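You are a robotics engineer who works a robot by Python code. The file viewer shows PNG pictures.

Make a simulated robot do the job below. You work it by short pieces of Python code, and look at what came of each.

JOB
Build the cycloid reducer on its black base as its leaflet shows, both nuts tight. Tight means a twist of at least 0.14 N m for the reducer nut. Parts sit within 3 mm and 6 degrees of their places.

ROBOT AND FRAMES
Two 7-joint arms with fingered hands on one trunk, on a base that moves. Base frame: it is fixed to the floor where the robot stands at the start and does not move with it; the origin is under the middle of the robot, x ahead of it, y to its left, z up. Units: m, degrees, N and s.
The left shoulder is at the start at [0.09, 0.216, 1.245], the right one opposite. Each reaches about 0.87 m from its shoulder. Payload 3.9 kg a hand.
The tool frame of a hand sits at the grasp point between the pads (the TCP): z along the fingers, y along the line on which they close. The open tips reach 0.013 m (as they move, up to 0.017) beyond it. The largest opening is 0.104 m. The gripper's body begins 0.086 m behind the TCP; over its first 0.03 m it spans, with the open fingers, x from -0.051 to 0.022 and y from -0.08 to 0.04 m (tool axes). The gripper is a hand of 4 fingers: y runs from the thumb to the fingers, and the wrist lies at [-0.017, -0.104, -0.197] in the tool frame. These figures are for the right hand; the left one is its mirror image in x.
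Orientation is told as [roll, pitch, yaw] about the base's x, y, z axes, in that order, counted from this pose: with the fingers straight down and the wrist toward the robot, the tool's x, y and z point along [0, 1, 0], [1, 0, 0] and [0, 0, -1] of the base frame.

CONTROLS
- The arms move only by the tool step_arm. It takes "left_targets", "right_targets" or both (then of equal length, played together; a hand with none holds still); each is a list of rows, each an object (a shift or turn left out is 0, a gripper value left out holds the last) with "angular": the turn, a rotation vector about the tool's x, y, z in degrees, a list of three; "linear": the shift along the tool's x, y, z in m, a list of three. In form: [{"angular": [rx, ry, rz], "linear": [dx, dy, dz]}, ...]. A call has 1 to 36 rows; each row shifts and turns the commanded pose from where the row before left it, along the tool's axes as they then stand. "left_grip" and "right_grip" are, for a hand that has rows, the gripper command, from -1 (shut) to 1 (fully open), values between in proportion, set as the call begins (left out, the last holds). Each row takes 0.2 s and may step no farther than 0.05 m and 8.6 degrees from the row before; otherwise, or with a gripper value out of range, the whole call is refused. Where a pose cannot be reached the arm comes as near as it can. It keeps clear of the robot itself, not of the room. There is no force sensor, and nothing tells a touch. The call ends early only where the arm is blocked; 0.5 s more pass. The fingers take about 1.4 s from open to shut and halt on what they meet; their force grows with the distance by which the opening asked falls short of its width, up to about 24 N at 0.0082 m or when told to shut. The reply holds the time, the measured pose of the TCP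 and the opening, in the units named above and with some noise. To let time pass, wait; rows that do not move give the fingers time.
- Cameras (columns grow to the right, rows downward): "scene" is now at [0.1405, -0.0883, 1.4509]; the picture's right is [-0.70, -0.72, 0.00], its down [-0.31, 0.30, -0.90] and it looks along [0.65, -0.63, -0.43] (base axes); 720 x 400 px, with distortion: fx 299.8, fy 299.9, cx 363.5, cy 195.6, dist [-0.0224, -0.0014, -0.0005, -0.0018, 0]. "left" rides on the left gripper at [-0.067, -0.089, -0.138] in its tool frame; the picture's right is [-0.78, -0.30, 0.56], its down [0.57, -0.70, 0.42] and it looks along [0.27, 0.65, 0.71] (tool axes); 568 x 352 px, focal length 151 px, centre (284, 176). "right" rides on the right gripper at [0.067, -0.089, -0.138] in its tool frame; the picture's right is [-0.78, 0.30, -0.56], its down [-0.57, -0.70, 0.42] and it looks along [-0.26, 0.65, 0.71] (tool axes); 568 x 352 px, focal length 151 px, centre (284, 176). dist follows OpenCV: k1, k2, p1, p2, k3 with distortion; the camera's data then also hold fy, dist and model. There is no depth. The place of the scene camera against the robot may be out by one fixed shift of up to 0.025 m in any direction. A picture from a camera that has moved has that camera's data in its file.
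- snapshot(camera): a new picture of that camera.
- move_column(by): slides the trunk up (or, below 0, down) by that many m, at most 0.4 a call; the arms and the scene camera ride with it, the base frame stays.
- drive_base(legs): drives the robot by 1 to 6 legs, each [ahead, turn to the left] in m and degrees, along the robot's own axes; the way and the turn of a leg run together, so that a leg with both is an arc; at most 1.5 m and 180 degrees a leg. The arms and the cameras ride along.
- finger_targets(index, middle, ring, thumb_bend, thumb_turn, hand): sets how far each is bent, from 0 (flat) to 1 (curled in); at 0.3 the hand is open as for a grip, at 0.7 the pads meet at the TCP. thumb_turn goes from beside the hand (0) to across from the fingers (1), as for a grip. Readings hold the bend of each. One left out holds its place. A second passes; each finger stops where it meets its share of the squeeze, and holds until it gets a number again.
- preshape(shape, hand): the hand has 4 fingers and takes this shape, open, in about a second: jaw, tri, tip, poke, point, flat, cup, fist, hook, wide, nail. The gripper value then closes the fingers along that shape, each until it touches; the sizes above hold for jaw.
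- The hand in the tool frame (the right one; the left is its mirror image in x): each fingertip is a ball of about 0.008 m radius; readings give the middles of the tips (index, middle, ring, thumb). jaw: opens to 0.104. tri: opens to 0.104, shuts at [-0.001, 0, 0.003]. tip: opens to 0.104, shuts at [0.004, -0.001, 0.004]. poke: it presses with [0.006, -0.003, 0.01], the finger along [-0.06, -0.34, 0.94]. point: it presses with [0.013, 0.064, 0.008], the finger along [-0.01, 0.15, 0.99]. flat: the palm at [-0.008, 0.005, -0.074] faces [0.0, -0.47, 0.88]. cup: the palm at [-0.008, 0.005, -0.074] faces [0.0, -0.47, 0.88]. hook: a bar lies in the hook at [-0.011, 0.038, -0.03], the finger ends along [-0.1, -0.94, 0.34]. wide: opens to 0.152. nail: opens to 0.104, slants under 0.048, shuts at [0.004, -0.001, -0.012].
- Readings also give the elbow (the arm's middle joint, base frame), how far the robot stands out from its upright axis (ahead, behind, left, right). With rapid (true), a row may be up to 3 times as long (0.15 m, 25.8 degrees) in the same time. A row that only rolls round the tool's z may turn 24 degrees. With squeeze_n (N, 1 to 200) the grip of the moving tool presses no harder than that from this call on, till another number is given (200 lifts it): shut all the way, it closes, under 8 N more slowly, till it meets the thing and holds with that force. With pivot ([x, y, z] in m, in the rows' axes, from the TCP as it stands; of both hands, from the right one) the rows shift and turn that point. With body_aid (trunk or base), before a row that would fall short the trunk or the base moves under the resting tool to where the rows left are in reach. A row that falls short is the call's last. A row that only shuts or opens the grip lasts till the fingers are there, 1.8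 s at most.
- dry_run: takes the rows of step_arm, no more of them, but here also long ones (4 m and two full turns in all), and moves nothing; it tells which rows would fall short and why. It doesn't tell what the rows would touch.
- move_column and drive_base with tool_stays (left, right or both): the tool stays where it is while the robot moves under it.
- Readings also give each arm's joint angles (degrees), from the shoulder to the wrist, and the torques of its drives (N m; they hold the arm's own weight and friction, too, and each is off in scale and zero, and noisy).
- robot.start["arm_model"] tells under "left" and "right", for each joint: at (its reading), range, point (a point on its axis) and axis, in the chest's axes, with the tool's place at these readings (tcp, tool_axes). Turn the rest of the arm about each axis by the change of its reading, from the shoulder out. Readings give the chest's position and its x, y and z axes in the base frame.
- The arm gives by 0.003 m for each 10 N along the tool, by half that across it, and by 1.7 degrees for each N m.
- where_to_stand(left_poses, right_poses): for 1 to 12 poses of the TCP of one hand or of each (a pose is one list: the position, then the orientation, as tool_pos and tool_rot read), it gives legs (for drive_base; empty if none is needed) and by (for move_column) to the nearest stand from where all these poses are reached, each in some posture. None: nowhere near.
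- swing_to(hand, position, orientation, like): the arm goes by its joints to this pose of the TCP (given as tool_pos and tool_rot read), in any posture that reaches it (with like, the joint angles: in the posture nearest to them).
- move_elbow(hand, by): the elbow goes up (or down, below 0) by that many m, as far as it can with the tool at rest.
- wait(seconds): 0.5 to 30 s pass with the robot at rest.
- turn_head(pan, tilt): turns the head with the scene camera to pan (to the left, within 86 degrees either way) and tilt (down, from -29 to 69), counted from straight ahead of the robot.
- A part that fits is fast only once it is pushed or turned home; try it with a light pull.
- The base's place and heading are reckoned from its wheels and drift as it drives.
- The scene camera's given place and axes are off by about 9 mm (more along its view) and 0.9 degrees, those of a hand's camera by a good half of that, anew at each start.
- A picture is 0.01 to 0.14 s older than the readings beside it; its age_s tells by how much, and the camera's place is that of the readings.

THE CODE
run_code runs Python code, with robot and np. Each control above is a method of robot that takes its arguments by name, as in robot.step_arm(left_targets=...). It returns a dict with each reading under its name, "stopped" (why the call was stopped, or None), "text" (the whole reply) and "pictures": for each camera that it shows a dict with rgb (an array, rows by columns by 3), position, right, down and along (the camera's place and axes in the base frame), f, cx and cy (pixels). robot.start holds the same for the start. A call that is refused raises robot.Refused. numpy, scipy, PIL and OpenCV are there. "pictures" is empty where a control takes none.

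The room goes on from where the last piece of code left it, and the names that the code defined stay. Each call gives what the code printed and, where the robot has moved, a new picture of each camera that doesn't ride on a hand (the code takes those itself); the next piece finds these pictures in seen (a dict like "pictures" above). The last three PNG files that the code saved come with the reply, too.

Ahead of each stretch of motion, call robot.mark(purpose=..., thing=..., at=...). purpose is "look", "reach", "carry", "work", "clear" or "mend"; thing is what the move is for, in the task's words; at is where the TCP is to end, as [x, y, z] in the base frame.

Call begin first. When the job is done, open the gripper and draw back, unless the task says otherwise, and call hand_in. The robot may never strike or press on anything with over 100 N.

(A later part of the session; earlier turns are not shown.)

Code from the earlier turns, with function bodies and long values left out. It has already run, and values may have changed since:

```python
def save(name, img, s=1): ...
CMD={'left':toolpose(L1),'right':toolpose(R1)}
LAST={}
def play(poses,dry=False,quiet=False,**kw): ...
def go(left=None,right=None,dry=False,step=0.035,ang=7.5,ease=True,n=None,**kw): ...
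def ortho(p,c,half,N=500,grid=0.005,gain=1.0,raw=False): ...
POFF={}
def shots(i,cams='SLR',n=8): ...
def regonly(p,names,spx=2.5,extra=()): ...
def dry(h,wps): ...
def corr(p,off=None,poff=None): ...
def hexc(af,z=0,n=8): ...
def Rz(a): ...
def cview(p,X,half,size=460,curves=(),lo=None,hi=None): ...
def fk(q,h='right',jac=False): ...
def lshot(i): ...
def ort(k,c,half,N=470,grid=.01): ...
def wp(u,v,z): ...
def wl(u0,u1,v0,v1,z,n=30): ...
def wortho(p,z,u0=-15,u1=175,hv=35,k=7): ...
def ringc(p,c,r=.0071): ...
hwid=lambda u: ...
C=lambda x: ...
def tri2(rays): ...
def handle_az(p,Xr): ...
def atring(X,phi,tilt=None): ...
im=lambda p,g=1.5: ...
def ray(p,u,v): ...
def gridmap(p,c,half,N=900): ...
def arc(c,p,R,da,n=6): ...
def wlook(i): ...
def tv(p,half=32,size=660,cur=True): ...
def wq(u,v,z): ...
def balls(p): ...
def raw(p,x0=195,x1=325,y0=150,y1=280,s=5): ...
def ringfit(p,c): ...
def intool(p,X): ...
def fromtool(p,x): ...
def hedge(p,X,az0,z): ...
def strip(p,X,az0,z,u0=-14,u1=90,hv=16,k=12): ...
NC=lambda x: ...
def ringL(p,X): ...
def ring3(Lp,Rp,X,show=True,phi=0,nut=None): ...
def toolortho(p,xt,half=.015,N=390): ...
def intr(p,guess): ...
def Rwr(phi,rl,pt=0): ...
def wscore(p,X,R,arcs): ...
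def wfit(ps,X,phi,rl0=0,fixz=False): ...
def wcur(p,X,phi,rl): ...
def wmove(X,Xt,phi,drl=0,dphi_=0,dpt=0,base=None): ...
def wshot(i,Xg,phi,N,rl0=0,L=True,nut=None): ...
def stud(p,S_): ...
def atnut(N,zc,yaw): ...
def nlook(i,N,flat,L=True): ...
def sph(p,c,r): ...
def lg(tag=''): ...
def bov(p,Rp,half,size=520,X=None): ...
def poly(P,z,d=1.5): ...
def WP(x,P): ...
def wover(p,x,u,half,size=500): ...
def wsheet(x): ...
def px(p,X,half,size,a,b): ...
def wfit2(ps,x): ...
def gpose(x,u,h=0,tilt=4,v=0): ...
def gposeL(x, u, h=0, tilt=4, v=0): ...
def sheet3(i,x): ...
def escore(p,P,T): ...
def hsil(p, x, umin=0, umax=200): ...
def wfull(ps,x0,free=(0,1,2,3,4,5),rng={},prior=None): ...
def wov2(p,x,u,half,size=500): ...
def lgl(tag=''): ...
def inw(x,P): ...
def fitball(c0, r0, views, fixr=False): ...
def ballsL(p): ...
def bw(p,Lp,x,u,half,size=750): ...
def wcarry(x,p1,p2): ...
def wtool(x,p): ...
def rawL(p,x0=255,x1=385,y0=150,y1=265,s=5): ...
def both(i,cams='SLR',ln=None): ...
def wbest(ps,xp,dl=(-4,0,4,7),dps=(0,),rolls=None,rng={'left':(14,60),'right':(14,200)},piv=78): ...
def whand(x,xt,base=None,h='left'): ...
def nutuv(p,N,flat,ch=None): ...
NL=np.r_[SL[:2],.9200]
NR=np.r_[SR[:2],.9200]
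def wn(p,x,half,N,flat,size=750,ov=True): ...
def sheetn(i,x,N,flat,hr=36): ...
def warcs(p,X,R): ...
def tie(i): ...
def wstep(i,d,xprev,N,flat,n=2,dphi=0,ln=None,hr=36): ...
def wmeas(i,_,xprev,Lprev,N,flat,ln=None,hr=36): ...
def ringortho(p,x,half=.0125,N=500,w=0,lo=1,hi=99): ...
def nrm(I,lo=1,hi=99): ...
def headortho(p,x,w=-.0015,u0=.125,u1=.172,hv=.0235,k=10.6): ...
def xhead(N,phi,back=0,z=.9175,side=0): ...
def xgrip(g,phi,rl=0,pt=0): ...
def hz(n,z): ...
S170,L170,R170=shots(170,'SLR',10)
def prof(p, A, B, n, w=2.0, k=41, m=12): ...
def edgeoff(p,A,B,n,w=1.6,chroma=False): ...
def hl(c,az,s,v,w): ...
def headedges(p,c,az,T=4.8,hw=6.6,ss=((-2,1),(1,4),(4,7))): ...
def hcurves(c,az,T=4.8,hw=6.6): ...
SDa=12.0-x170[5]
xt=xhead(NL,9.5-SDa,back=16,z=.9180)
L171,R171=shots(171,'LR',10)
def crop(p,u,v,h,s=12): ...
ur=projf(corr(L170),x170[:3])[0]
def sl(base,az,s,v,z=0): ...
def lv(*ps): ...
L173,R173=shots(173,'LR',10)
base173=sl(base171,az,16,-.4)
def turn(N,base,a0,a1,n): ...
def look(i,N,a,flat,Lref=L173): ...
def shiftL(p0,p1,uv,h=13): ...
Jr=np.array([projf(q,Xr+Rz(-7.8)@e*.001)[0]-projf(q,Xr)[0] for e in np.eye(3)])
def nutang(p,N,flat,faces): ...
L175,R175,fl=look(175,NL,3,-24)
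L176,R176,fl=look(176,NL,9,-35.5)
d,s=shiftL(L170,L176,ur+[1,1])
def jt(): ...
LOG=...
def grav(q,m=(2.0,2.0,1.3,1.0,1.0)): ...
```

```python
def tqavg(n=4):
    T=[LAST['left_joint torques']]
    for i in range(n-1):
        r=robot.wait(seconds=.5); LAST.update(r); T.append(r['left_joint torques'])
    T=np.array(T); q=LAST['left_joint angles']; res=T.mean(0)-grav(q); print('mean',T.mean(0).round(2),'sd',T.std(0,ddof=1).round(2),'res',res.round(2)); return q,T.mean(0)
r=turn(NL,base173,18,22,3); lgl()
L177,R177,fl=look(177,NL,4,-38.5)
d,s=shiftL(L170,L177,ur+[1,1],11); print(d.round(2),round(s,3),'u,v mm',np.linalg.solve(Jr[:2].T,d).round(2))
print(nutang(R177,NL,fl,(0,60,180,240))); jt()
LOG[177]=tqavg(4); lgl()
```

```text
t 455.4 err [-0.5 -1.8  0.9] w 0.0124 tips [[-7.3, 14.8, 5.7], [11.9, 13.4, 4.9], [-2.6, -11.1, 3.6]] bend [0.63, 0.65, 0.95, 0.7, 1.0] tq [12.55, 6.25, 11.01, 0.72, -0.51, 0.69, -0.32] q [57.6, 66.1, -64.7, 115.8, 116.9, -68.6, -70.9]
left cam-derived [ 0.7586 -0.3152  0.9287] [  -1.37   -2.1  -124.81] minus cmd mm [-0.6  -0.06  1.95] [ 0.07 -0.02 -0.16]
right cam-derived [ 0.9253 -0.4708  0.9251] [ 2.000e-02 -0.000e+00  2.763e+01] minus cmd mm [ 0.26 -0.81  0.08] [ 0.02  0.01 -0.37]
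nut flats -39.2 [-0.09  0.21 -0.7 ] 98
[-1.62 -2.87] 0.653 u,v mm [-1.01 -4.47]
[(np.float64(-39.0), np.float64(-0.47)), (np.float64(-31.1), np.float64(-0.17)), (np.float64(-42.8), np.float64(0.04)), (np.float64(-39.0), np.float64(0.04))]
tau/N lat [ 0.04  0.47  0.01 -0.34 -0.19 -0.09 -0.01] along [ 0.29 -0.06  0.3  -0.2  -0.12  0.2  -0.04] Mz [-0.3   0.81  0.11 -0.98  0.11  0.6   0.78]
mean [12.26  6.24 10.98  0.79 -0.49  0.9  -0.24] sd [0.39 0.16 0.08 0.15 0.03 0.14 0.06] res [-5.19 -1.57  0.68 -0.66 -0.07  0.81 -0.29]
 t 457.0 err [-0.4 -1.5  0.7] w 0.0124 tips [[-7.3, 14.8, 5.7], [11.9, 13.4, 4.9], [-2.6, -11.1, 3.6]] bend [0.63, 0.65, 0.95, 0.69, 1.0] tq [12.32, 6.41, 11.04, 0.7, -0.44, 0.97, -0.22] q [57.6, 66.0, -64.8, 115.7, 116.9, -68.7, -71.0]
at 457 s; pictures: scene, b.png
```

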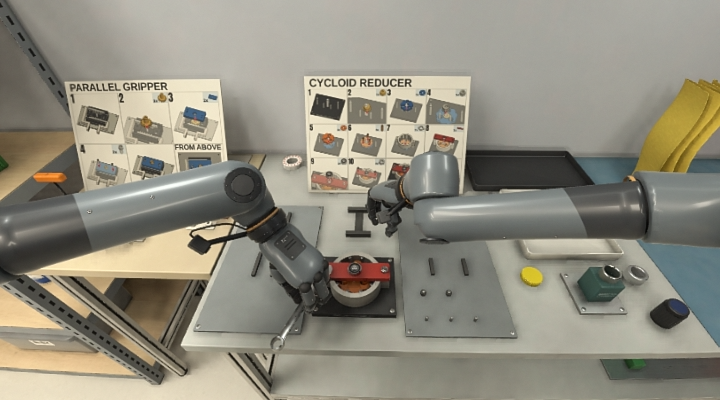

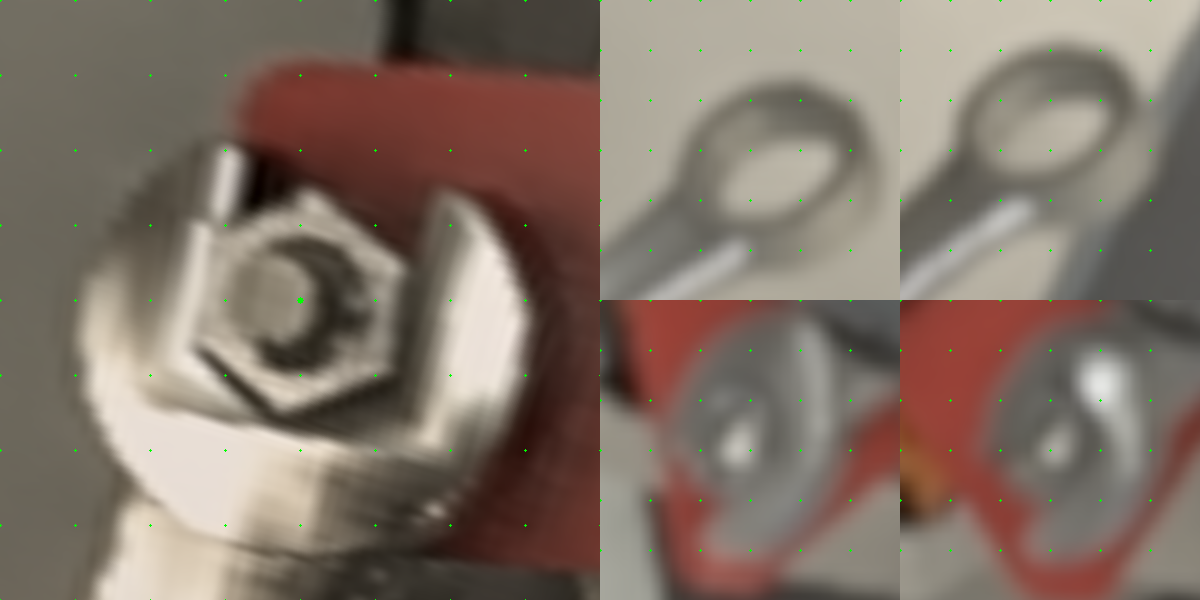

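```python
r=turn(NL,base173,22,34,6); lgl()
L178,R178,fl=look(178,NL,8,-51)
print(nutang(R178,NL,fl,(0,60,180,240))); jt()
LOG[178]=tqavg(2)
```

```text
t 458.8 err [-0.8 -2.   0.8] w 0.0122 tips [[-7.9, 15.7, 5.0], [11.9, 13.4, 4.9], [-2.6, -11.1, 3.6]] bend [0.62, 0.65, 0.95, 0.7, 1.0] tq [13.24, 8.13, 10.17, 0.4, -0.72, -0.34, -0.14] q [58.8, 62.5, -64.4, 110.1, 118.7, -78.2, -82.0]
left cam-derived [ 0.7653 -0.3048  0.9265] [  -1.2    -2.2  -136.78] minus cmd mm [-2.29 -2.2  -0.19] [-0.13 -0.08 -0.13]
right cam-derived [ 0.9255 -0.4702  0.9235] [4.000e-02 1.000e-02 2.756e+01] minus cmd mm [ 0.47 -0.23 -1.47] [ 0.03  0.03 -0.44]
nut flats -46.6 [ 0.42  0.19 -3.57] 92
[(np.float64(-48.0), np.float64(-0.0)), (np.float64(-47.6), np.float64(0.3)), (np.float64(-26.2), np.float64(0.31)), (np.float64(-49.6), np.float64(-0.57))]
tau/N lat [ 0.1   0.44  0.06 -0.34 -0.22 -0.06 -0.01] along [ 0.28 -0.16  0.29 -0.1  -0.07  0.21 -0.04] Mz [-0.3   0.82  0.14 -0.98  0.1   0.63  0.77]
mean [13.02  7.82 10.14  0.53 -0.69 -0.32 -0.14] sd [0.32 0.43 0.04 0.18 0.04 0.02 0.  ] res [-5.34  0.06 -0.24 -0.92 -0.31 -0.31 -0.2 ]
at 459 s; pictures: scene, b.png
```

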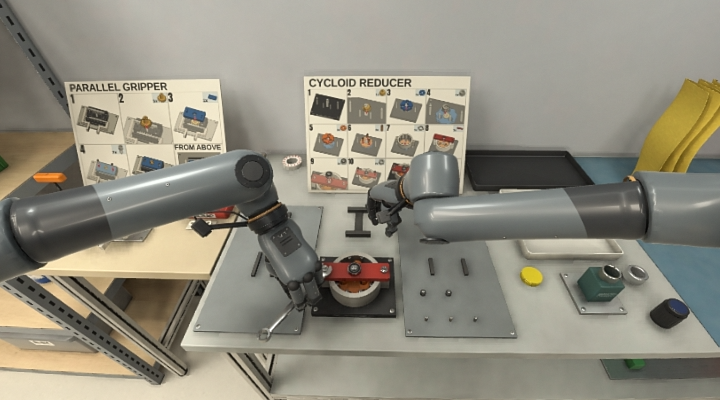

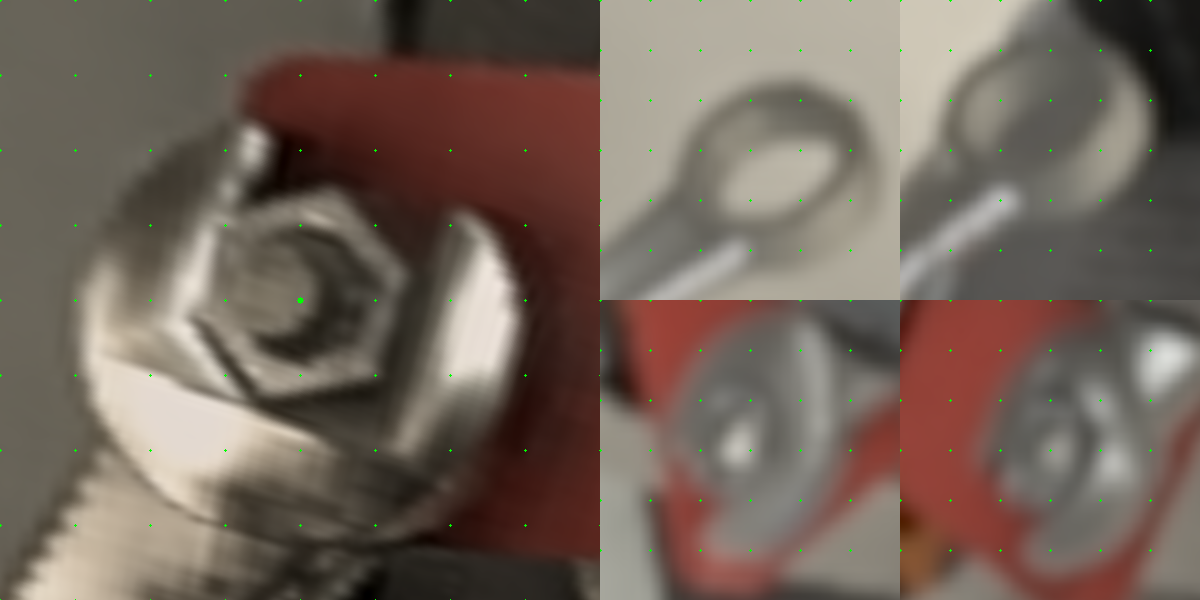

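```python
r=turn(NL,base173,34,39,3); lgl()
L179,R179,fl=look(179,NL,3,-53)
print(nutang(R179,NL,fl,(0,60,180,240))); jt()
LOG[179]=tqavg(3)
BL=np.array([-5.1,-2.0,-.1,1.0,.51,.33,-.15]); SG=np.array([.5,.35,.35,.9,.12,.15,.08])
def force(k,N=NL):
    q,t=LOG[k]; pos,Rt,J,P=fk(q,'left',jac=True); ph=np.degrees(np.arctan2(Rt[1,0],Rt[0,0]))+4.9
    A=np.c_[J[:3].T@Rz(ph)@[0,1,0],J[:3].T@Rz(ph)@[1,0,0],J[2]]; b=np.array(t)-grav(q)-BL
    s=np.linalg.lstsq(np.r_[A/SG[:,None],[[0,0,1]]],np.r_[b/SG,0],rcond=None)[0]; print(k,'Ft,Fa,Fz',s.round(2),'T',round(s[0]*.072,3),'res',(b-A@s).round(2)); return s
for k in LOG: force(k)
```

```text
t 460.2 err [-0.8 -2.2  1. ] w 0.0122 tips [[-8.5, 16.4, 5.0], [10.6, 14.1, 5.0], [-2.9, -9.5, 4.2]] bend [0.62, 0.65, 0.95, 0.7, 1.0] tq [13.23, 6.91, 10.83, 0.3, -0.71, -0.17, -0.18] q [59.7, 60.5, -64.4, 107.2, 119.1, -82.5, -86.3]
left cam-derived [ 0.7702 -0.2984  0.9263] [  -1.57   -2.3  -141.83] minus cmd mm [-1.56 -0.41 -0.43] [ 0.09  0.25 -0.19]
right cam-derived [ 0.9255 -0.4698  0.9235] [3.000e-02 2.000e-02 2.757e+01] minus cmd mm [ 0.47  0.15 -1.47] [ 0.02  0.03 -0.43]
nut flats -57.1 [ 0.37  0.46 -4.09] 90
[(np.float64(-57.8), np.float64(-0.02)), (np.float64(-53.3), np.float64(0.39)), (np.float64(-58.5), np.float64(0.77)), (np.float64(-54.6), np.float64(-0.71))]
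tau/N lat [ 0.12  0.43  0.08 -0.34 -0.23 -0.04 -0.01] along [ 0.27 -0.2   0.28 -0.07 -0.05  0.22 -0.04] Mz [-0.3   0.82  0.15 -0.98  0.09  0.63  0.77]
mean [13.49  6.97 10.88  0.35 -0.67 -0.02 -0.17] sd [0.23 0.11 0.04 0.39 0.03 0.13 0.02] res [-5.37 -0.71  0.47 -1.11 -0.3   0.04 -0.23]
170 Ft,Fa,Fz [-0.45  0.07  0.12] T -0.032 res [ 0.78  0.28 -0.5  -0.14  0.03  0.12  0.08]
171 Ft,Fa,Fz [ 0.37 -0.    0.44] T 0.027 res [ 0.37  0.08 -0.03  0.7   0.   -0.01  0.  ]
172 Ft,Fa,Fz [-0.39 -0.08 -0.4 ] T -0.028 res [-0.38 -0.11  0.08 -0.2  -0.02 -0.01 -0.02]
173 Ft,Fa,Fz [-0.33  1.46 -1.25] T -0.023 res [ 0.16 -0.25 -0.4  -0.53 -0.04 -0.01 -0.08]
174 Ft,Fa,Fz [ 2.07  1.31 -0.36] T 0.149 res [-0.04 -0.04 -0.02 -1.05  0.07 -0.03 -0.14]
175 Ft,Fa,Fz [ 0.29  3.07 -0.88] T 0.021 res [-0.45 -0.52  0.17 -0.82 -0.08 -0.14 -0.07]
176 Ft,Fa,Fz [ 2.89  2.15 -0.16] T 0.208 res [ 0.08 -0.08 -0.06 -1.21  0.03 -0.02 -0.03]
177 Ft,Fa,Fz [ 1.2   2.78 -0.61] T 0.087 res [-0.74  0.03  0.14 -0.67  0.01  0.04 -0.03]
178 Ft,Fa,Fz [ 4.27 -1.64 -0.08] T 0.308 res [-0.17 -0.09  0.11 -0.62  0.01 -0.06 -0.06]
179 Ft,Fa,Fz [ 3.52 -0.19 -0.1 ] T 0.254 res [-0.62 -0.25  0.38 -0.92 -0.02 -0.11 -0.05]
at 461 s; pictures: scene, b.png
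```

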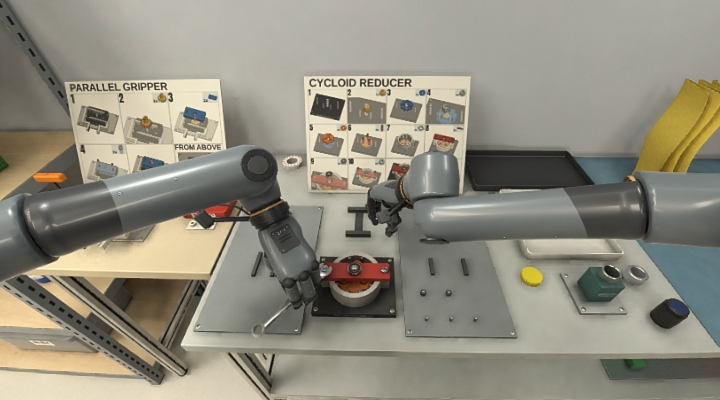

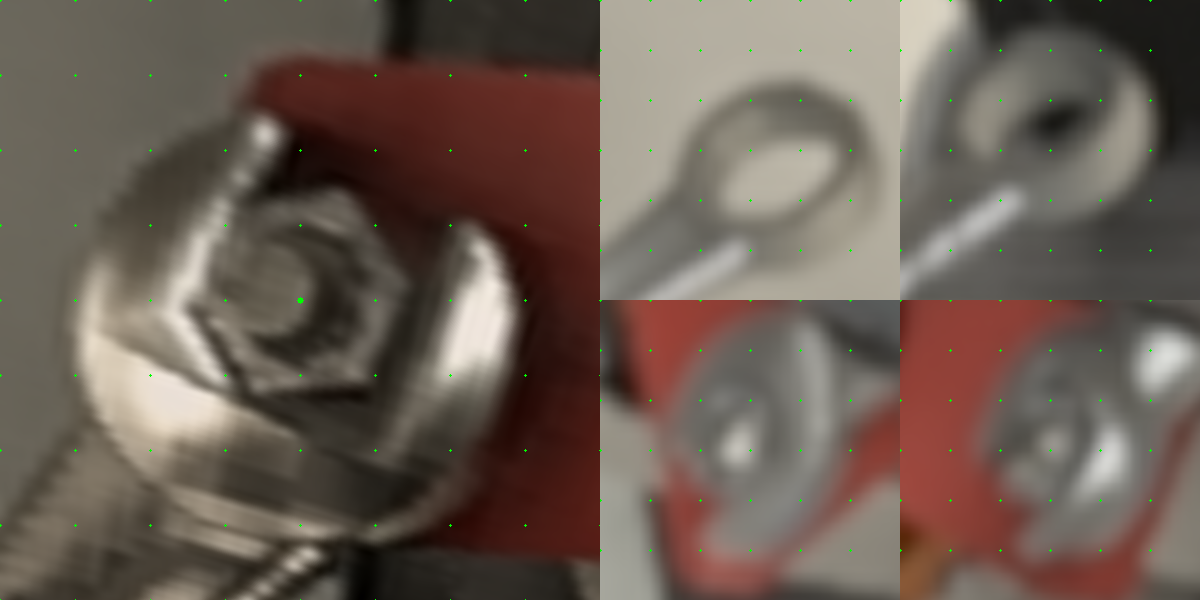

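```python
r=turn(NL,base173,39,48,5); lgl()
L180,R180,fl=look(180,NL,4,-64)
print(nutang(R180,NL,fl,(0,60,180,240))); jt()
LOG[180]=tqavg(2); force(180)
```

```text
t 462.5 err [-1.9 -2.5  2.1] w 0.0125 tips [[-8.3, 17.1, 6.0], [10.6, 14.1, 5.0], [-3.2, -9.8, 3.2]] bend [0.61, 0.64, 0.95, 0.71, 1.0] tq [14.23, 8.03, 10.84, -1.14, -1.05, -0.4, -0.25] q [62.1, 57.9, -66.2, 103.1, 119.7, -88.1, -94.1]
left cam-derived [ 0.7778 -0.293   0.9273] [  -1.39   -2.66 -150.57] minus cmd mm [-2.49 -2.4   0.54] [-0.2   0.45  0.08]
right cam-derived [ 0.9253 -0.4704  0.9237] [-0.   -0.   27.57] minus cmd mm [ 0.26 -0.38 -1.29] [-0.   -0.   -0.43]
nut flats -59.2 [0.54 0.26 4.79] 86
[(np.float64(-61.2), np.float64(0.01)), (np.float64(-59.3), np.float64(0.32)), (np.float64(-44.9), np.float64(0.37)), (np.float64(-61.5), np.float64(-0.66))]
tau/N lat [ 0.16  0.39  0.1  -0.33 -0.23 -0.02 -0.01] along [ 0.26 -0.27  0.27 -0.01 -0.01  0.22 -0.04] Mz [-0.3   0.84  0.15 -0.98  0.09  0.63  0.77]
mean [14.04  8.04 10.76 -0.86 -1.06 -0.36 -0.24] sd [0.28 0.02 0.12 0.39 0.01 0.06 0.01] res [-5.57  0.53  0.36 -2.2  -0.68 -0.23 -0.3 ]
180 Ft,Fa,Fz [ 5.33 -1.74 -0.15] T 0.384 res [-0.85 -0.    0.44 -1.45  0.04 -0.1  -0.16]
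at 463 s; pictures: scene, b.png
```

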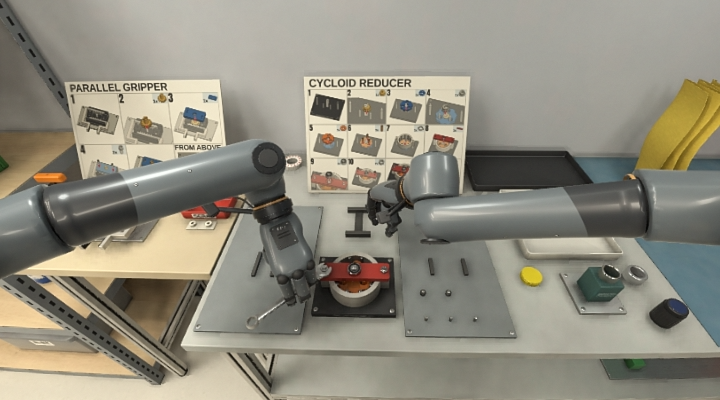

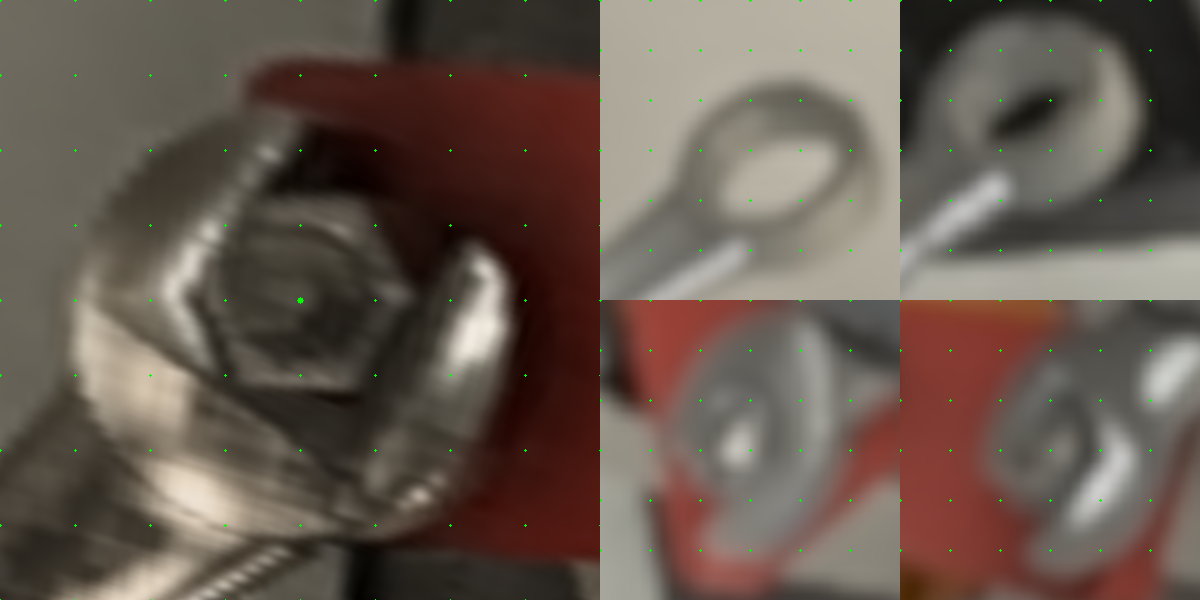

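```python
r=play({'left':[arc(NL,base173[0],base173[1],-a,1)[0] for a in (46,43.5,41.2,40.3,41.2,42)]},quiet=True); lgl()
L181,R181,fl=look(181,NL,0,-61)
print(nutang(R181,NL,fl,(0,60,180,240)))
LOG[181]=tqavg(2); force(181)
```

```text
t 464.4 err [0.8 0.2 0.7] w 0.0121 tips [[-7.8, 15.3, 4.6], [11.7, 13.1, 4.8], [-2.6, -11.4, 4.2]] bend [0.63, 0.65, 0.95, 0.7, 1.0] tq [13.48, 5.14, 10.88, 1.68, -0.14, 0.45, -0.21] q [60.7, 59.9, -65.4, 105.9, 119.5, -84.0, -89.1]
left cam-derived [ 0.7743 -0.2957  0.9266] [  -1.21   -2.41 -144.62] minus cmd mm [-0.16 -0.33 -0.16] [-0.25  0.12  0.03]
right cam-derived [ 0.9251 -0.4702  0.9239] [-5.000e-02  1.000e-02  2.759e+01] minus cmd mm [ 0.09 -0.18 -1.06] [-0.05 -0.01 -0.41]
nut flats -60.7 [-0.28 -0.07  0.32] 90
[(np.float64(-61.2), np.float64(0.19)), (np.float64(-53.9), np.float64(-0.49)), (np.float64(-63.5), np.float64(0.57)), (np.float64(-59.7), np.float64(0.18))]
mean [13.28  5.32 11.16  1.84 -0.13  0.55 -0.2 ] sd [0.28 0.26 0.39 0.23 0.01 0.13 0.01] res [-5.82 -2.3   0.74  0.46  0.24  0.62 -0.26]
181 Ft,Fa,Fz [ 0.63  1.67 -0.5 ] T 0.045 res [-1.08 -0.17  0.49 -0.22 -0.04 -0.06 -0.04]
at 465 s; pictures: scene, b.png
```

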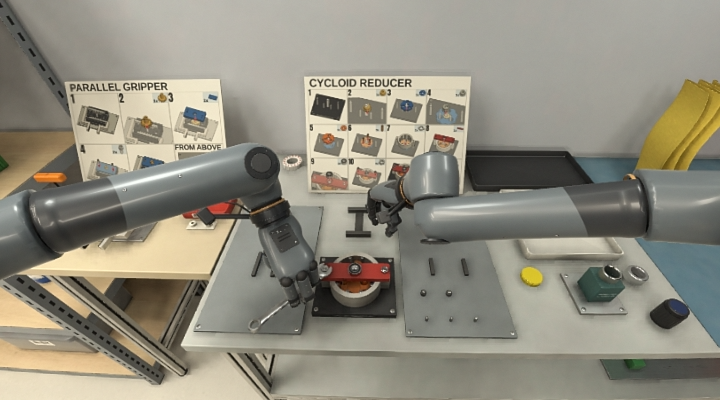

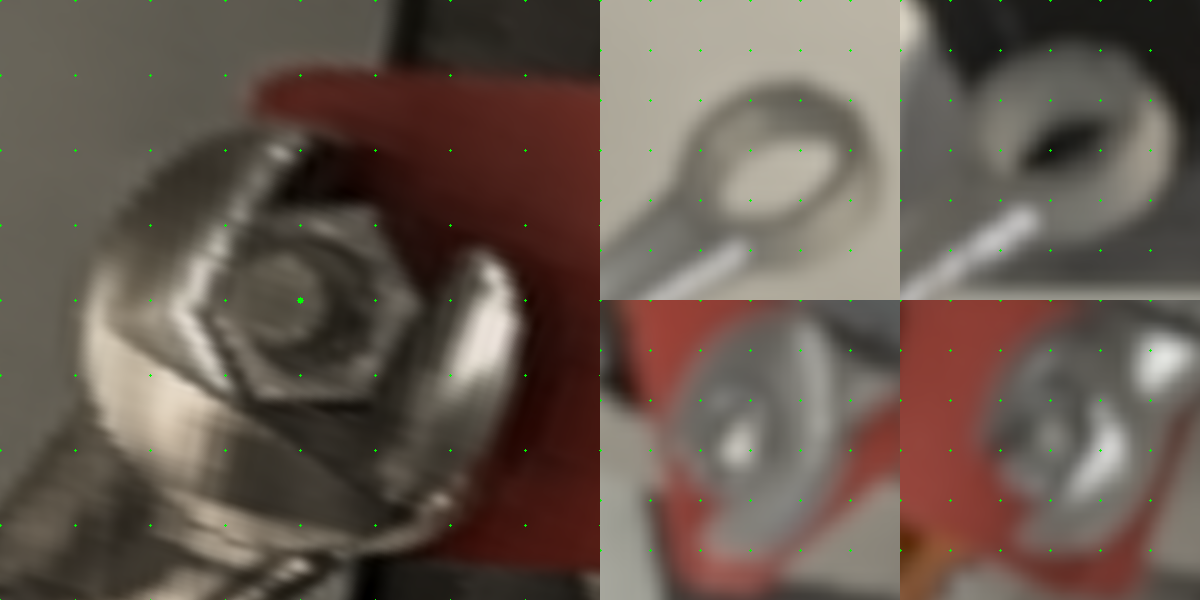

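```python
base181=CMD['left']; azL=-31.5
x181=xhead(NL,azL-SDa,back=.8,z=.9178)
tg=sl(base181,azL,-18,0,3)
robot.mark(purpose='clear',thing='wrench off the left nut',at=list(map(float,tg[0])))
r=play({'left':[sl(base181,azL,s,0,z) for s,z in ((-1.5,.2),(-5,.5),(-9.5,.8),(-14,1.5),(-17,2.5),(-18,3))]},quiet=True); lgl()
L182,R182=shots(182,'LR',10); POFF['R182']=POFF['R170'].copy(); POFF['L182']=np.zeros(6)
Xn,v,s=nutuv(R182,NL,-61); print(v,s); print(nutuv(R182,NR,21)[1:])
c=hl(NL,azL,-18.8,0,3.2); 
print(headedges(R182,c,azL).round(2))
save('b.png',np.hstack([ortho(R182,hl(NL,azL,-10,0,3),.025,600,gain=1.3),lv(L173,L182)]))
save('a.png',ortho(R182,NR,.016,640,gain=1.0))
```

```text
t 466.5 err [ 1.5 -2.1  0.6] w 0.0123 tips [[-7.8, 15.3, 4.6], [11.7, 13.1, 4.8], [-3.3, -12.2, 3.4]] bend [0.63, 0.66, 0.95, 0.69, 1.0] tq [12.31, 5.64, 9.95, 2.45, -0.01, -0.25, -0.18] q [59.5, 63.2, -64.7, 110.1, 119.9, -83.3, -88.7]
left cam-derived [ 0.7605 -0.286   0.9309] [  -1.21   -2.41 -144.72] minus cmd mm [ 1.32 -0.08  1.14] [-0.25  0.12 -0.06]
right cam-derived [ 0.9253 -0.4704  0.9237] [-2.000e-02  3.000e-02  2.758e+01] minus cmd mm [ 0.32 -0.45 -1.31] [-0.03  0.01 -0.42]
[-0.24317834 -0.36274904  0.17566538] 98.34990692138672
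(array([ 0.54987935, -0.19545209, -1.17433104]), np.float64(95.25818634033203))
[[ 7.34  7.67  7.71]
 [ 7.39  7.62  7.69]
 [-7.96 -8.14 -7.48]]
at 466 s; pictures: scene, b.png, a.png
```

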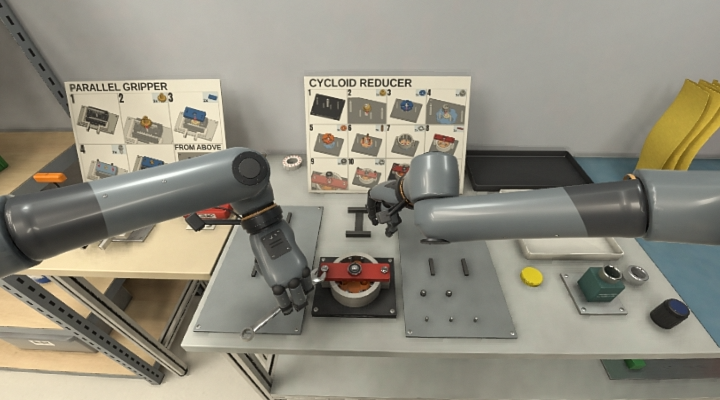

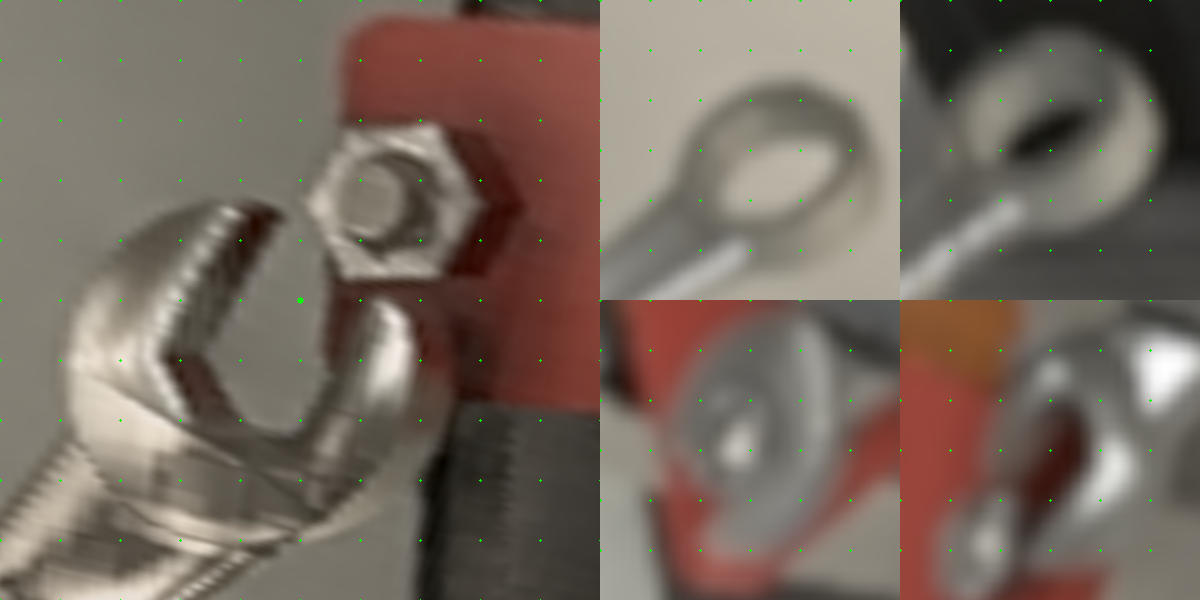

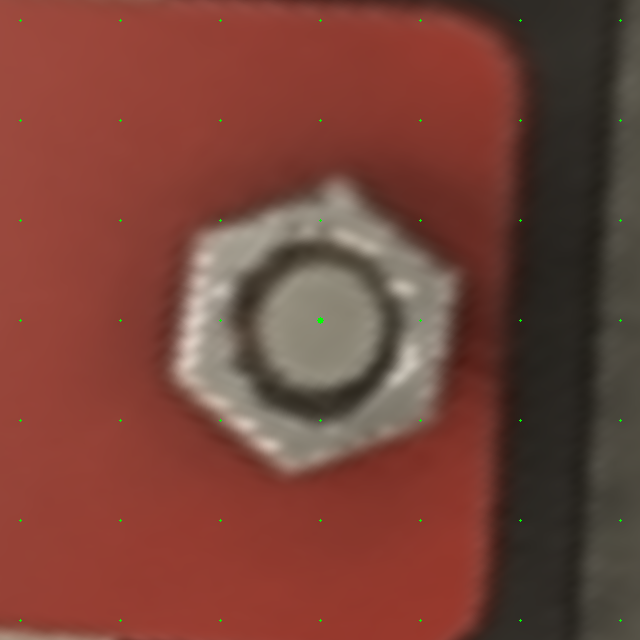

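```python
c=np.r_[NL[:2]+[-.0136,.0088],.9232]; az=-28.5; n=Rz(az)@np.array([0,1.,0])
print(headedges(R182,c,az).round(2))
regonly(L182,['bsFL','bsBL','mLFR'])
for v,w in ((6.6,0),(-6.6,-4.8)):
    print('L',[round(v+edgeoff(L182,hl(c,az,a,v,w),hl(c,az,b,v,w),n,3.0,True),2) for a,b in ((-2,0),(0,3),(3,6))])
NH2=NL+hexc(.013,0,8)@Rz(-61).T
save('b.png',np.hstack([cview(R182,c+[.006,0,0],30,700,curves=hcurves(c,az)+[NH2]),cview(L182,c+[.006,0,0],20,700,curves=hcurves(c,az)+[NH2])]))
x182=xhead(c,az-SDa,z=c[2]-.0024); print(x182, wtool(x182,L182), wtool(xt,L171))
def hx(pos,phi): return xhead(np.array(pos),phi,z=pos[2])
way=[hx((.795,-.345,.929),-40),hx((.780,-.385,.934),-15),hx((.780,-.44,.934),12),xhead(NR,50-SDa,back=26,z=.926),xhead(NR,50-SDa,back=20,z=.9205)]
wps=[whand(x182,w) for w in way]; print([w[0].round(3) for w in wps])
b=whand(x182,xhead(NR,50-SDa,back=0,z=.918))
dry('left',wps+[b]+arc(NR,b[0],b[1],-60,4))
```

```text
[[ 7.45  7.48  7.35]
 [ 7.27  7.34  7.33]
 [-5.64 -7.95 -7.42]]
L182 1 rms 0.48 [ 0.29  0.32 -0.14] []
L [np.float64(7.79), np.float64(7.57), np.float64(6.98)]
L [np.float64(-6.48), np.float64(-6.31), np.float64(-5.78)]
[  0.70195338  -0.23426188   0.92519461   0.           0.
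 -45.77335007] [-75.91  18.25   3.36   2.17  -1.57   8.92] [-77.88   8.28   2.19   1.91  -1.51   4.73]
[array([ 0.74 , -0.296,  0.938]), array([ 0.709, -0.364,  0.943]), array([ 0.708, -0.454,  0.943]), array([ 0.735, -0.521,  0.935]), array([ 0.739, -0.516,  0.929])]
every row is in reach
at 466 s; pictures: scene, b.png
```

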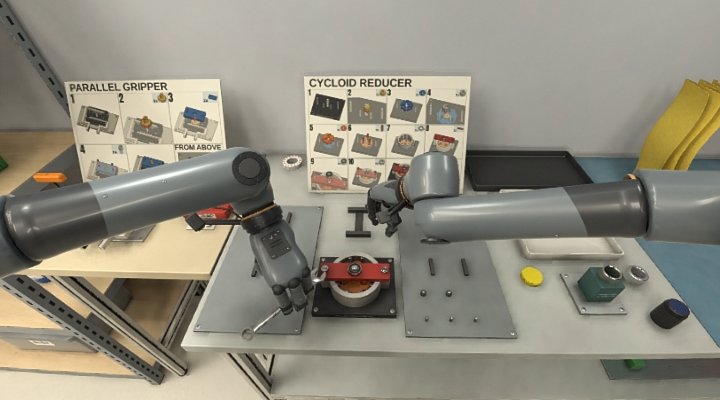

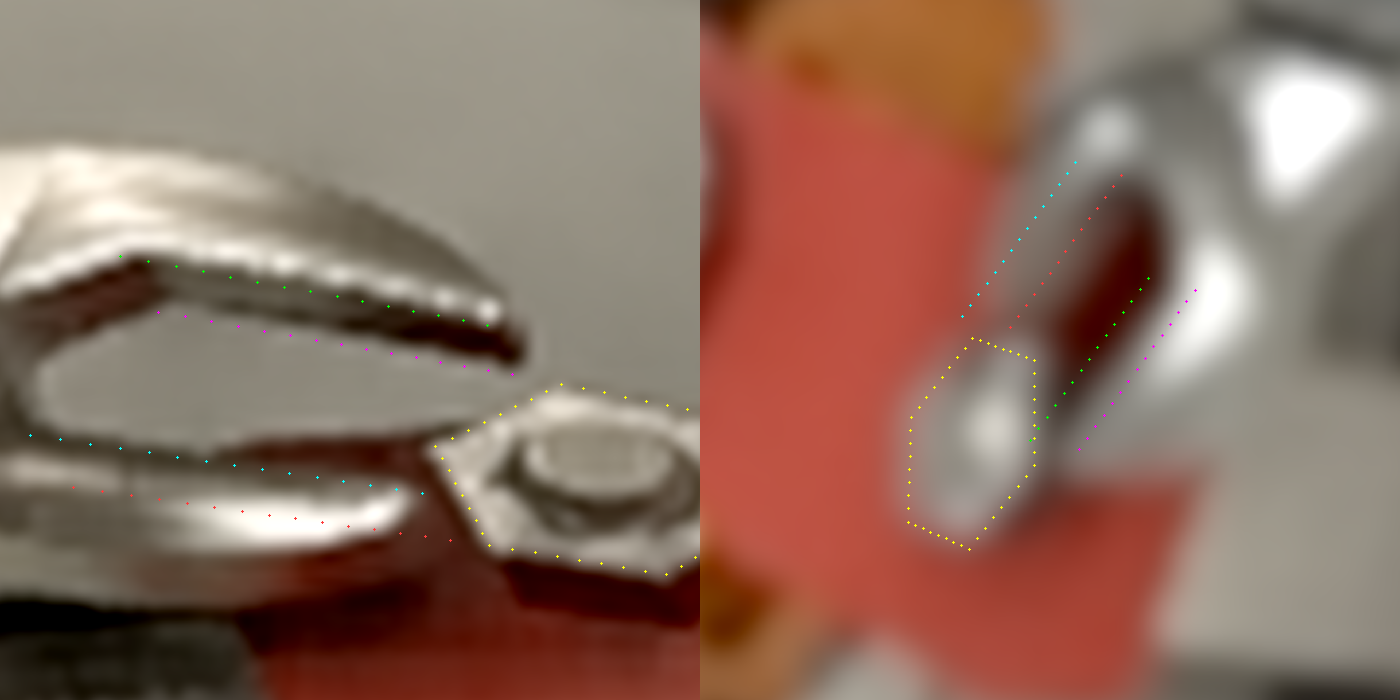

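```python
az=-29.7; c=hl(np.r_[NL[:2]+[-.0136,.0088],.9232],-28.5,-.5,1.0,.4)
x182=xhead(c,az-SDa,z=c[2]-.0024)
way=[hx((.795,-.343,.930),-41),hx((.780,-.385,.934),-15),hx((.780,-.44,.934),12),xhead(NR,50-SDa,back=27,z=.926),xhead(NR,50-SDa,back=19,z=.9195)]
wps=[whand(x182,w) for w in way]; print(LAST.get('right_elbow'),LAST.get('left_elbow'))
robot.mark(purpose='carry',thing='wrench to the right nut',at=list(map(float,wps[-1][0])))
r=go(left=wps,step=.025,ang=6); lgl()
L183,R183=shots(183,'LR',10); POFF['R183']=POFF['R170'].copy(); POFF['L183']=np.zeros(6)
Xn,v,s=nutuv(R183,NR,20); print(Xn,v,s)
azR=50; c=hl(NR,azR,-19,0,1.9)
print(headedges(R183,c,azR).round(2))
save('b.png',np.hstack([ortho(R183,hl(NR,azR,-10,0,1.9),.025,600,gain=1.3),lv(L173,L183)]))
save('a.png',np.vstack([im(R183),im(L183)]),1.4)
```

```text
[0.6443, -0.8041, 1.2297] [0.6287, 0.0128, 1.1981]
t 470.1 stopped: None
left pos [0.7418, -0.518, 0.9291] rot [-1.5, -2.0, -64.9] err mm [ 0.2 -0.9  1.1] w 0.0123 q [55.9, 42.9, -75.7, 126.8, 41.7, -55.4, 37.5]
 t 470.1 err [ 0.2 -0.9  1.1] w 0.0123 tips [[-7.8, 15.3, 4.6], [11.6, 12.2, 4.4], [-3.3, -12.2, 3.4]] bend [0.63, 0.66, 0.95, 0.69, 1.0] tq [10.98, 2.63, 9.0, 6.3, -0.98, 1.16, -0.16] q [55.9, 42.9, -75.7, 126.8, 41.7, -55.4, 37.5]
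left cam-derived [ 0.7403 -0.5157  0.9296] [ -1.48  -2.01 -64.88] minus cmd mm [-1.27  1.38  1.58] [0.09 0.19 0.07]
right cam-derived [ 0.9253 -0.4701  0.924 ] [-2.000e-02  3.000e-02  2.758e+01] minus cmd mm [ 0.32 -0.14 -1.01] [-0.03  0.01 -0.42]
[ 0.814097   -0.4623829   0.91999198] [ 0.51870824 -0.12493367  2.95077982] 94.04915618896484
[[ 5.23  6.03  6.49]
 [ 5.74  5.4   6.45]
 [-6.16 -6.98 -6.42]]
at 470 s; pictures: scene, b.png, a.png
```

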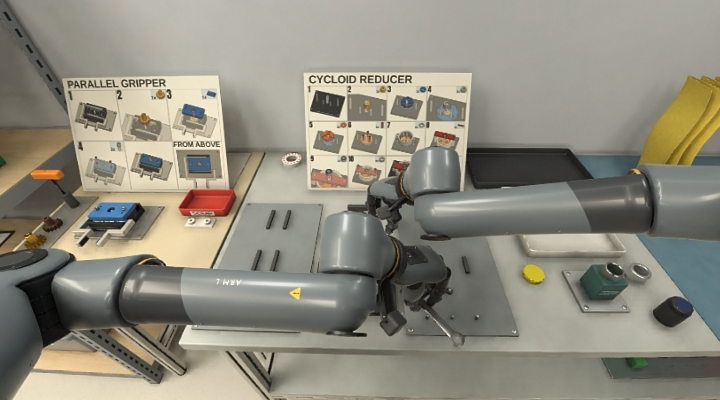

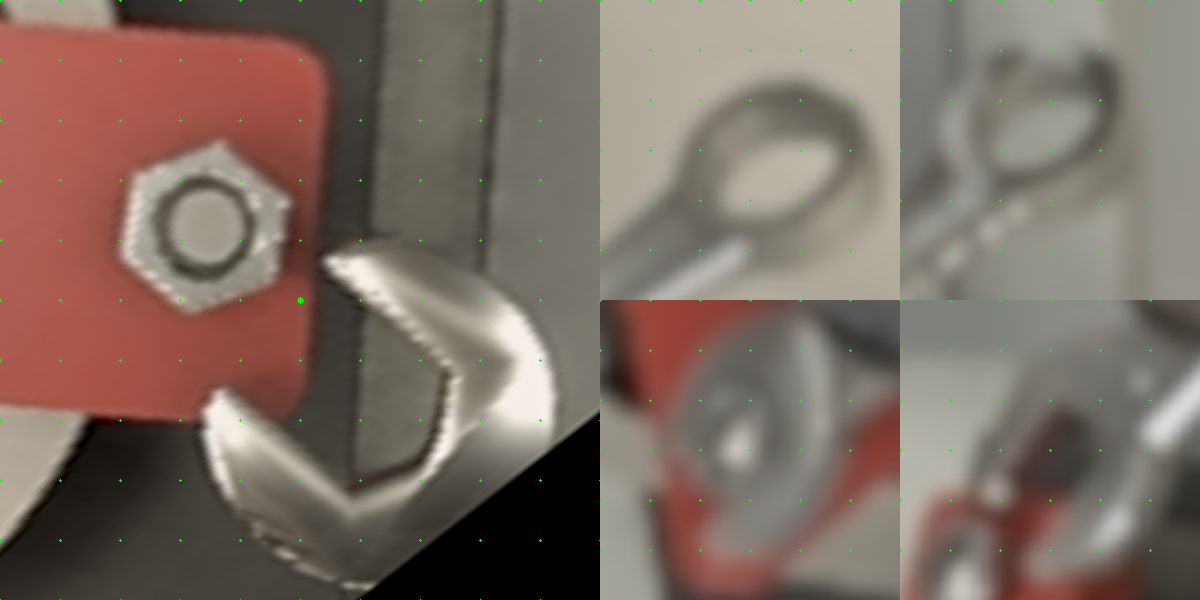

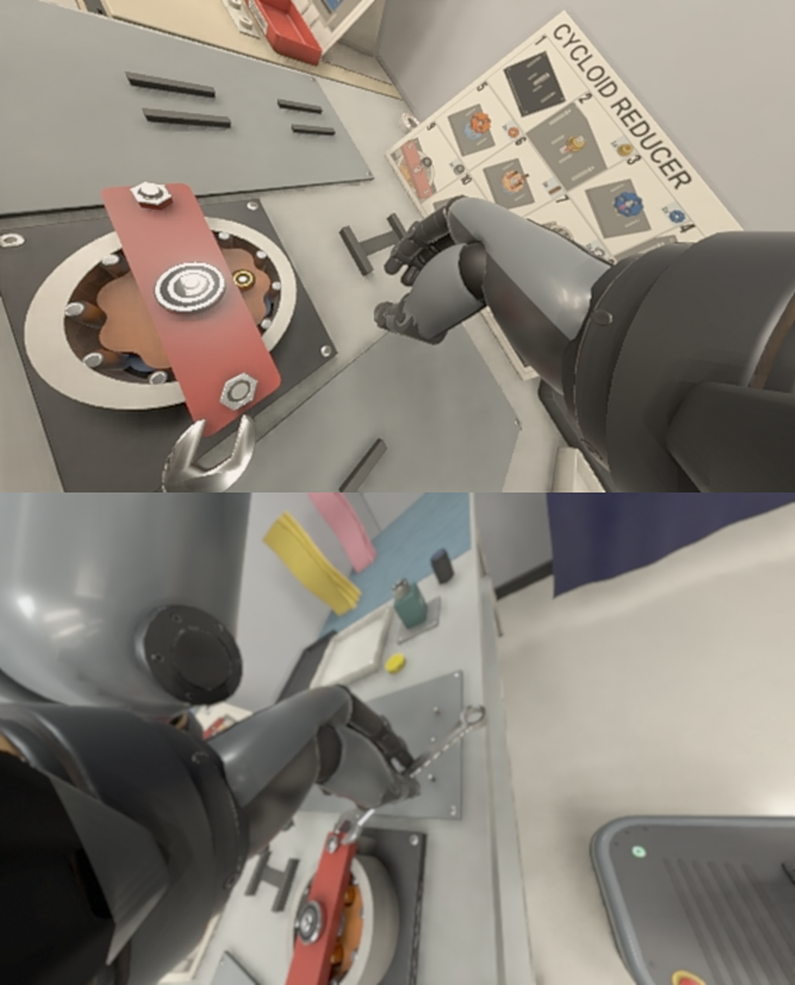

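```python
print(nutang(R183,Xn,21,(0,60,120,180,240,300)))
c=hl(Xn,azR,-19.6,2.6,1.9); n=Rz(azR)@np.array([0,1.,0])
for v in (6.7,-6.7): print('R',[round(v+edgeoff(R183,hl(c,azR,a,v,0),hl(c,azR,b,v,0),n,1.3),2) for a,b in ((-2,1),(1,4),(4,7))])
regonly(L183,['bsFL','bsFR','bsBR','mRFL'])
NH3=NR+hexc(.013,0,8)@Rz(21).T
save('a.png',np.hstack([cview(R183,c+[.004,.005,0],36,700,curves=hcurves(c,azR,hw=6.7)+[NH3+Xn-NR]),cview(L183,hl(NR,azR,-12,0,0),20,700,curves=hcurves(hl(NR,azR,-19.6,2.6,1.9),azR,hw=6.7)+[NH3])]))
o=corr(L183)['position']-NR; print(Rz(azR).T@o)
```

```text
[(np.float64(20.1), np.float64(-0.2)), (np.float64(19.5), np.float64(0.23)), (np.float64(20.0), np.float64(0.02)), (np.float64(20.3), np.float64(-0.15)), (np.float64(22.4), np.float64(0.06)), (np.float64(20.6), np.float64(-0.18))]
R [np.float64(6.87), np.float64(6.87), np.float64(7.0)]
R [np.float64(-6.7), np.float64(-6.92), np.float64(-6.8)]
L183 2 rms 0.27 [ 0.21 -0.12  0.18] []
[-0.1026609   0.13840419  0.14728681]
at 470 s; pictures: a.png
```

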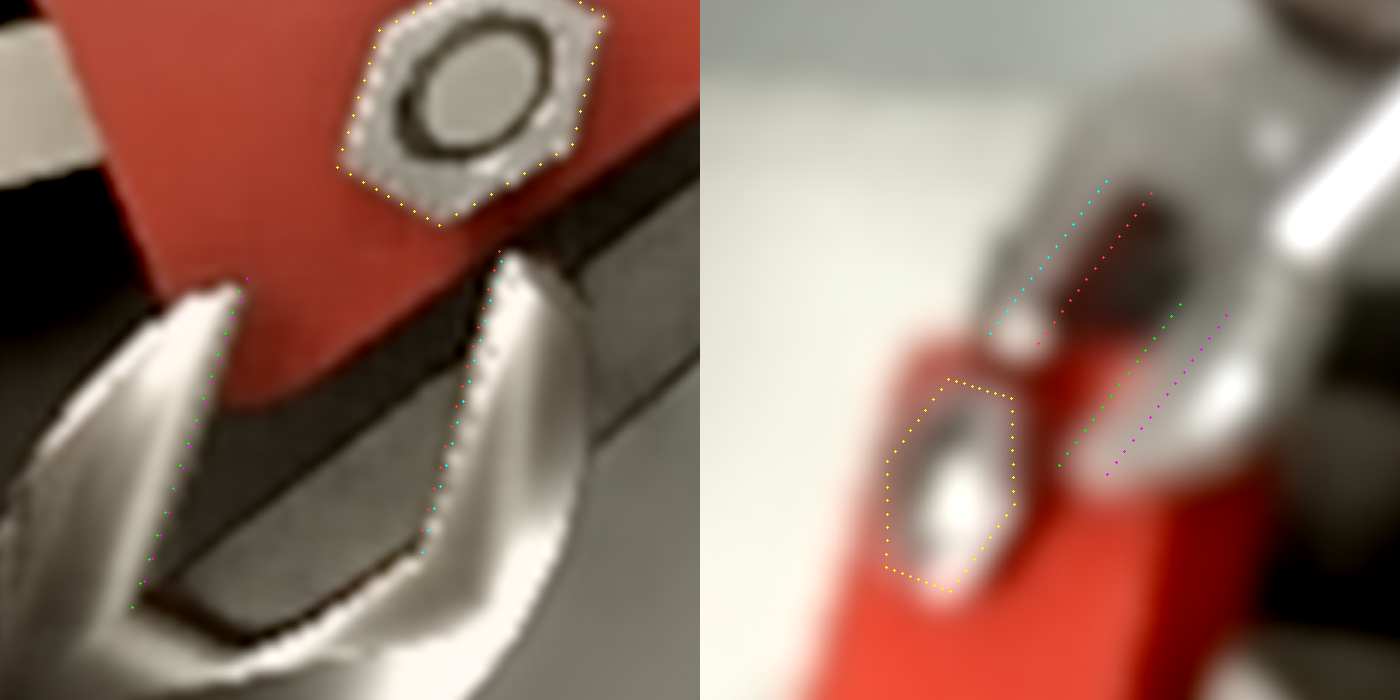

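```python
base183=CMD['left']; azR=50.2
robot.mark(purpose='work',thing='right nut',at=list(map(float,sl(base183,azR,19,-2.65,-1.8)[0])))
r=play({'left':[sl(base183,azR,s,v,z) for s,v,z in ((.8,-1.2,-.6),(2.2,-2.3,-1.4),(3.3,-2.65,-1.8))]},quiet=True); lgl()
L184,R184=shots(184,'LR',10); POFF['R184']=POFF['R170'].copy(); POFF['L184']=np.zeros(6)
Xn,v,s=nutuv(R184,NR,20); print(Xn,v,s)
c=hl(Xn,azR,-16.3,0,.4); n=Rz(azR)@np.array([0,1.,0])
for v in (6.7,-6.7): print('R',[round(v+edgeoff(R184,hl(c,azR,a,v,0),hl(c,azR,b,v,0),n,1.3),2) for a,b in ((-2,1),(1,4),(4,7))])
save('a.png',np.hstack([cview(R184,c+[.004,.005,0],36,600,curves=hcurves(c,azR,hw=6.7)+[NH3+Xn-NR]),lv(L183,L184)]))
```

```text
t 471.0 err [ 0.2  0.2 -0.2] w 0.0123 tips [[-7.8, 15.3, 4.6], [11.6, 11.7, 4.6], [-3.3, -12.2, 3.4]] bend [0.63, 0.66, 0.95, 0.69, 1.0] tq [10.1, 2.25, 9.23, 5.24, -0.86, 1.08, -0.13] q [56.0, 42.9, -75.7, 125.9, 42.2, -54.7, 36.7]
left cam-derived [ 0.7452 -0.516   0.9271] [ -1.45  -1.86 -65.11] minus cmd mm [-0.55  0.18  0.87] [ 0.23  0.23 -0.17]
right cam-derived [ 0.9252 -0.4702  0.9241] [-2.000e-02  2.000e-02  2.758e+01] minus cmd mm [ 0.24 -0.25 -0.9 ] [-0.03  0.01 -0.42]
[ 0.81412715 -0.46229035  0.91998572] [ 0.49585735 -0.22518635 -0.12549865] 95.54891204833984
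R [np.float64(6.34), np.float64(6.44), np.float64(6.62)]
R [np.float64(-7.2), np.float64(-7.29), np.float64(-7.16)]
at 471 s; pictures: scene, a.png
```

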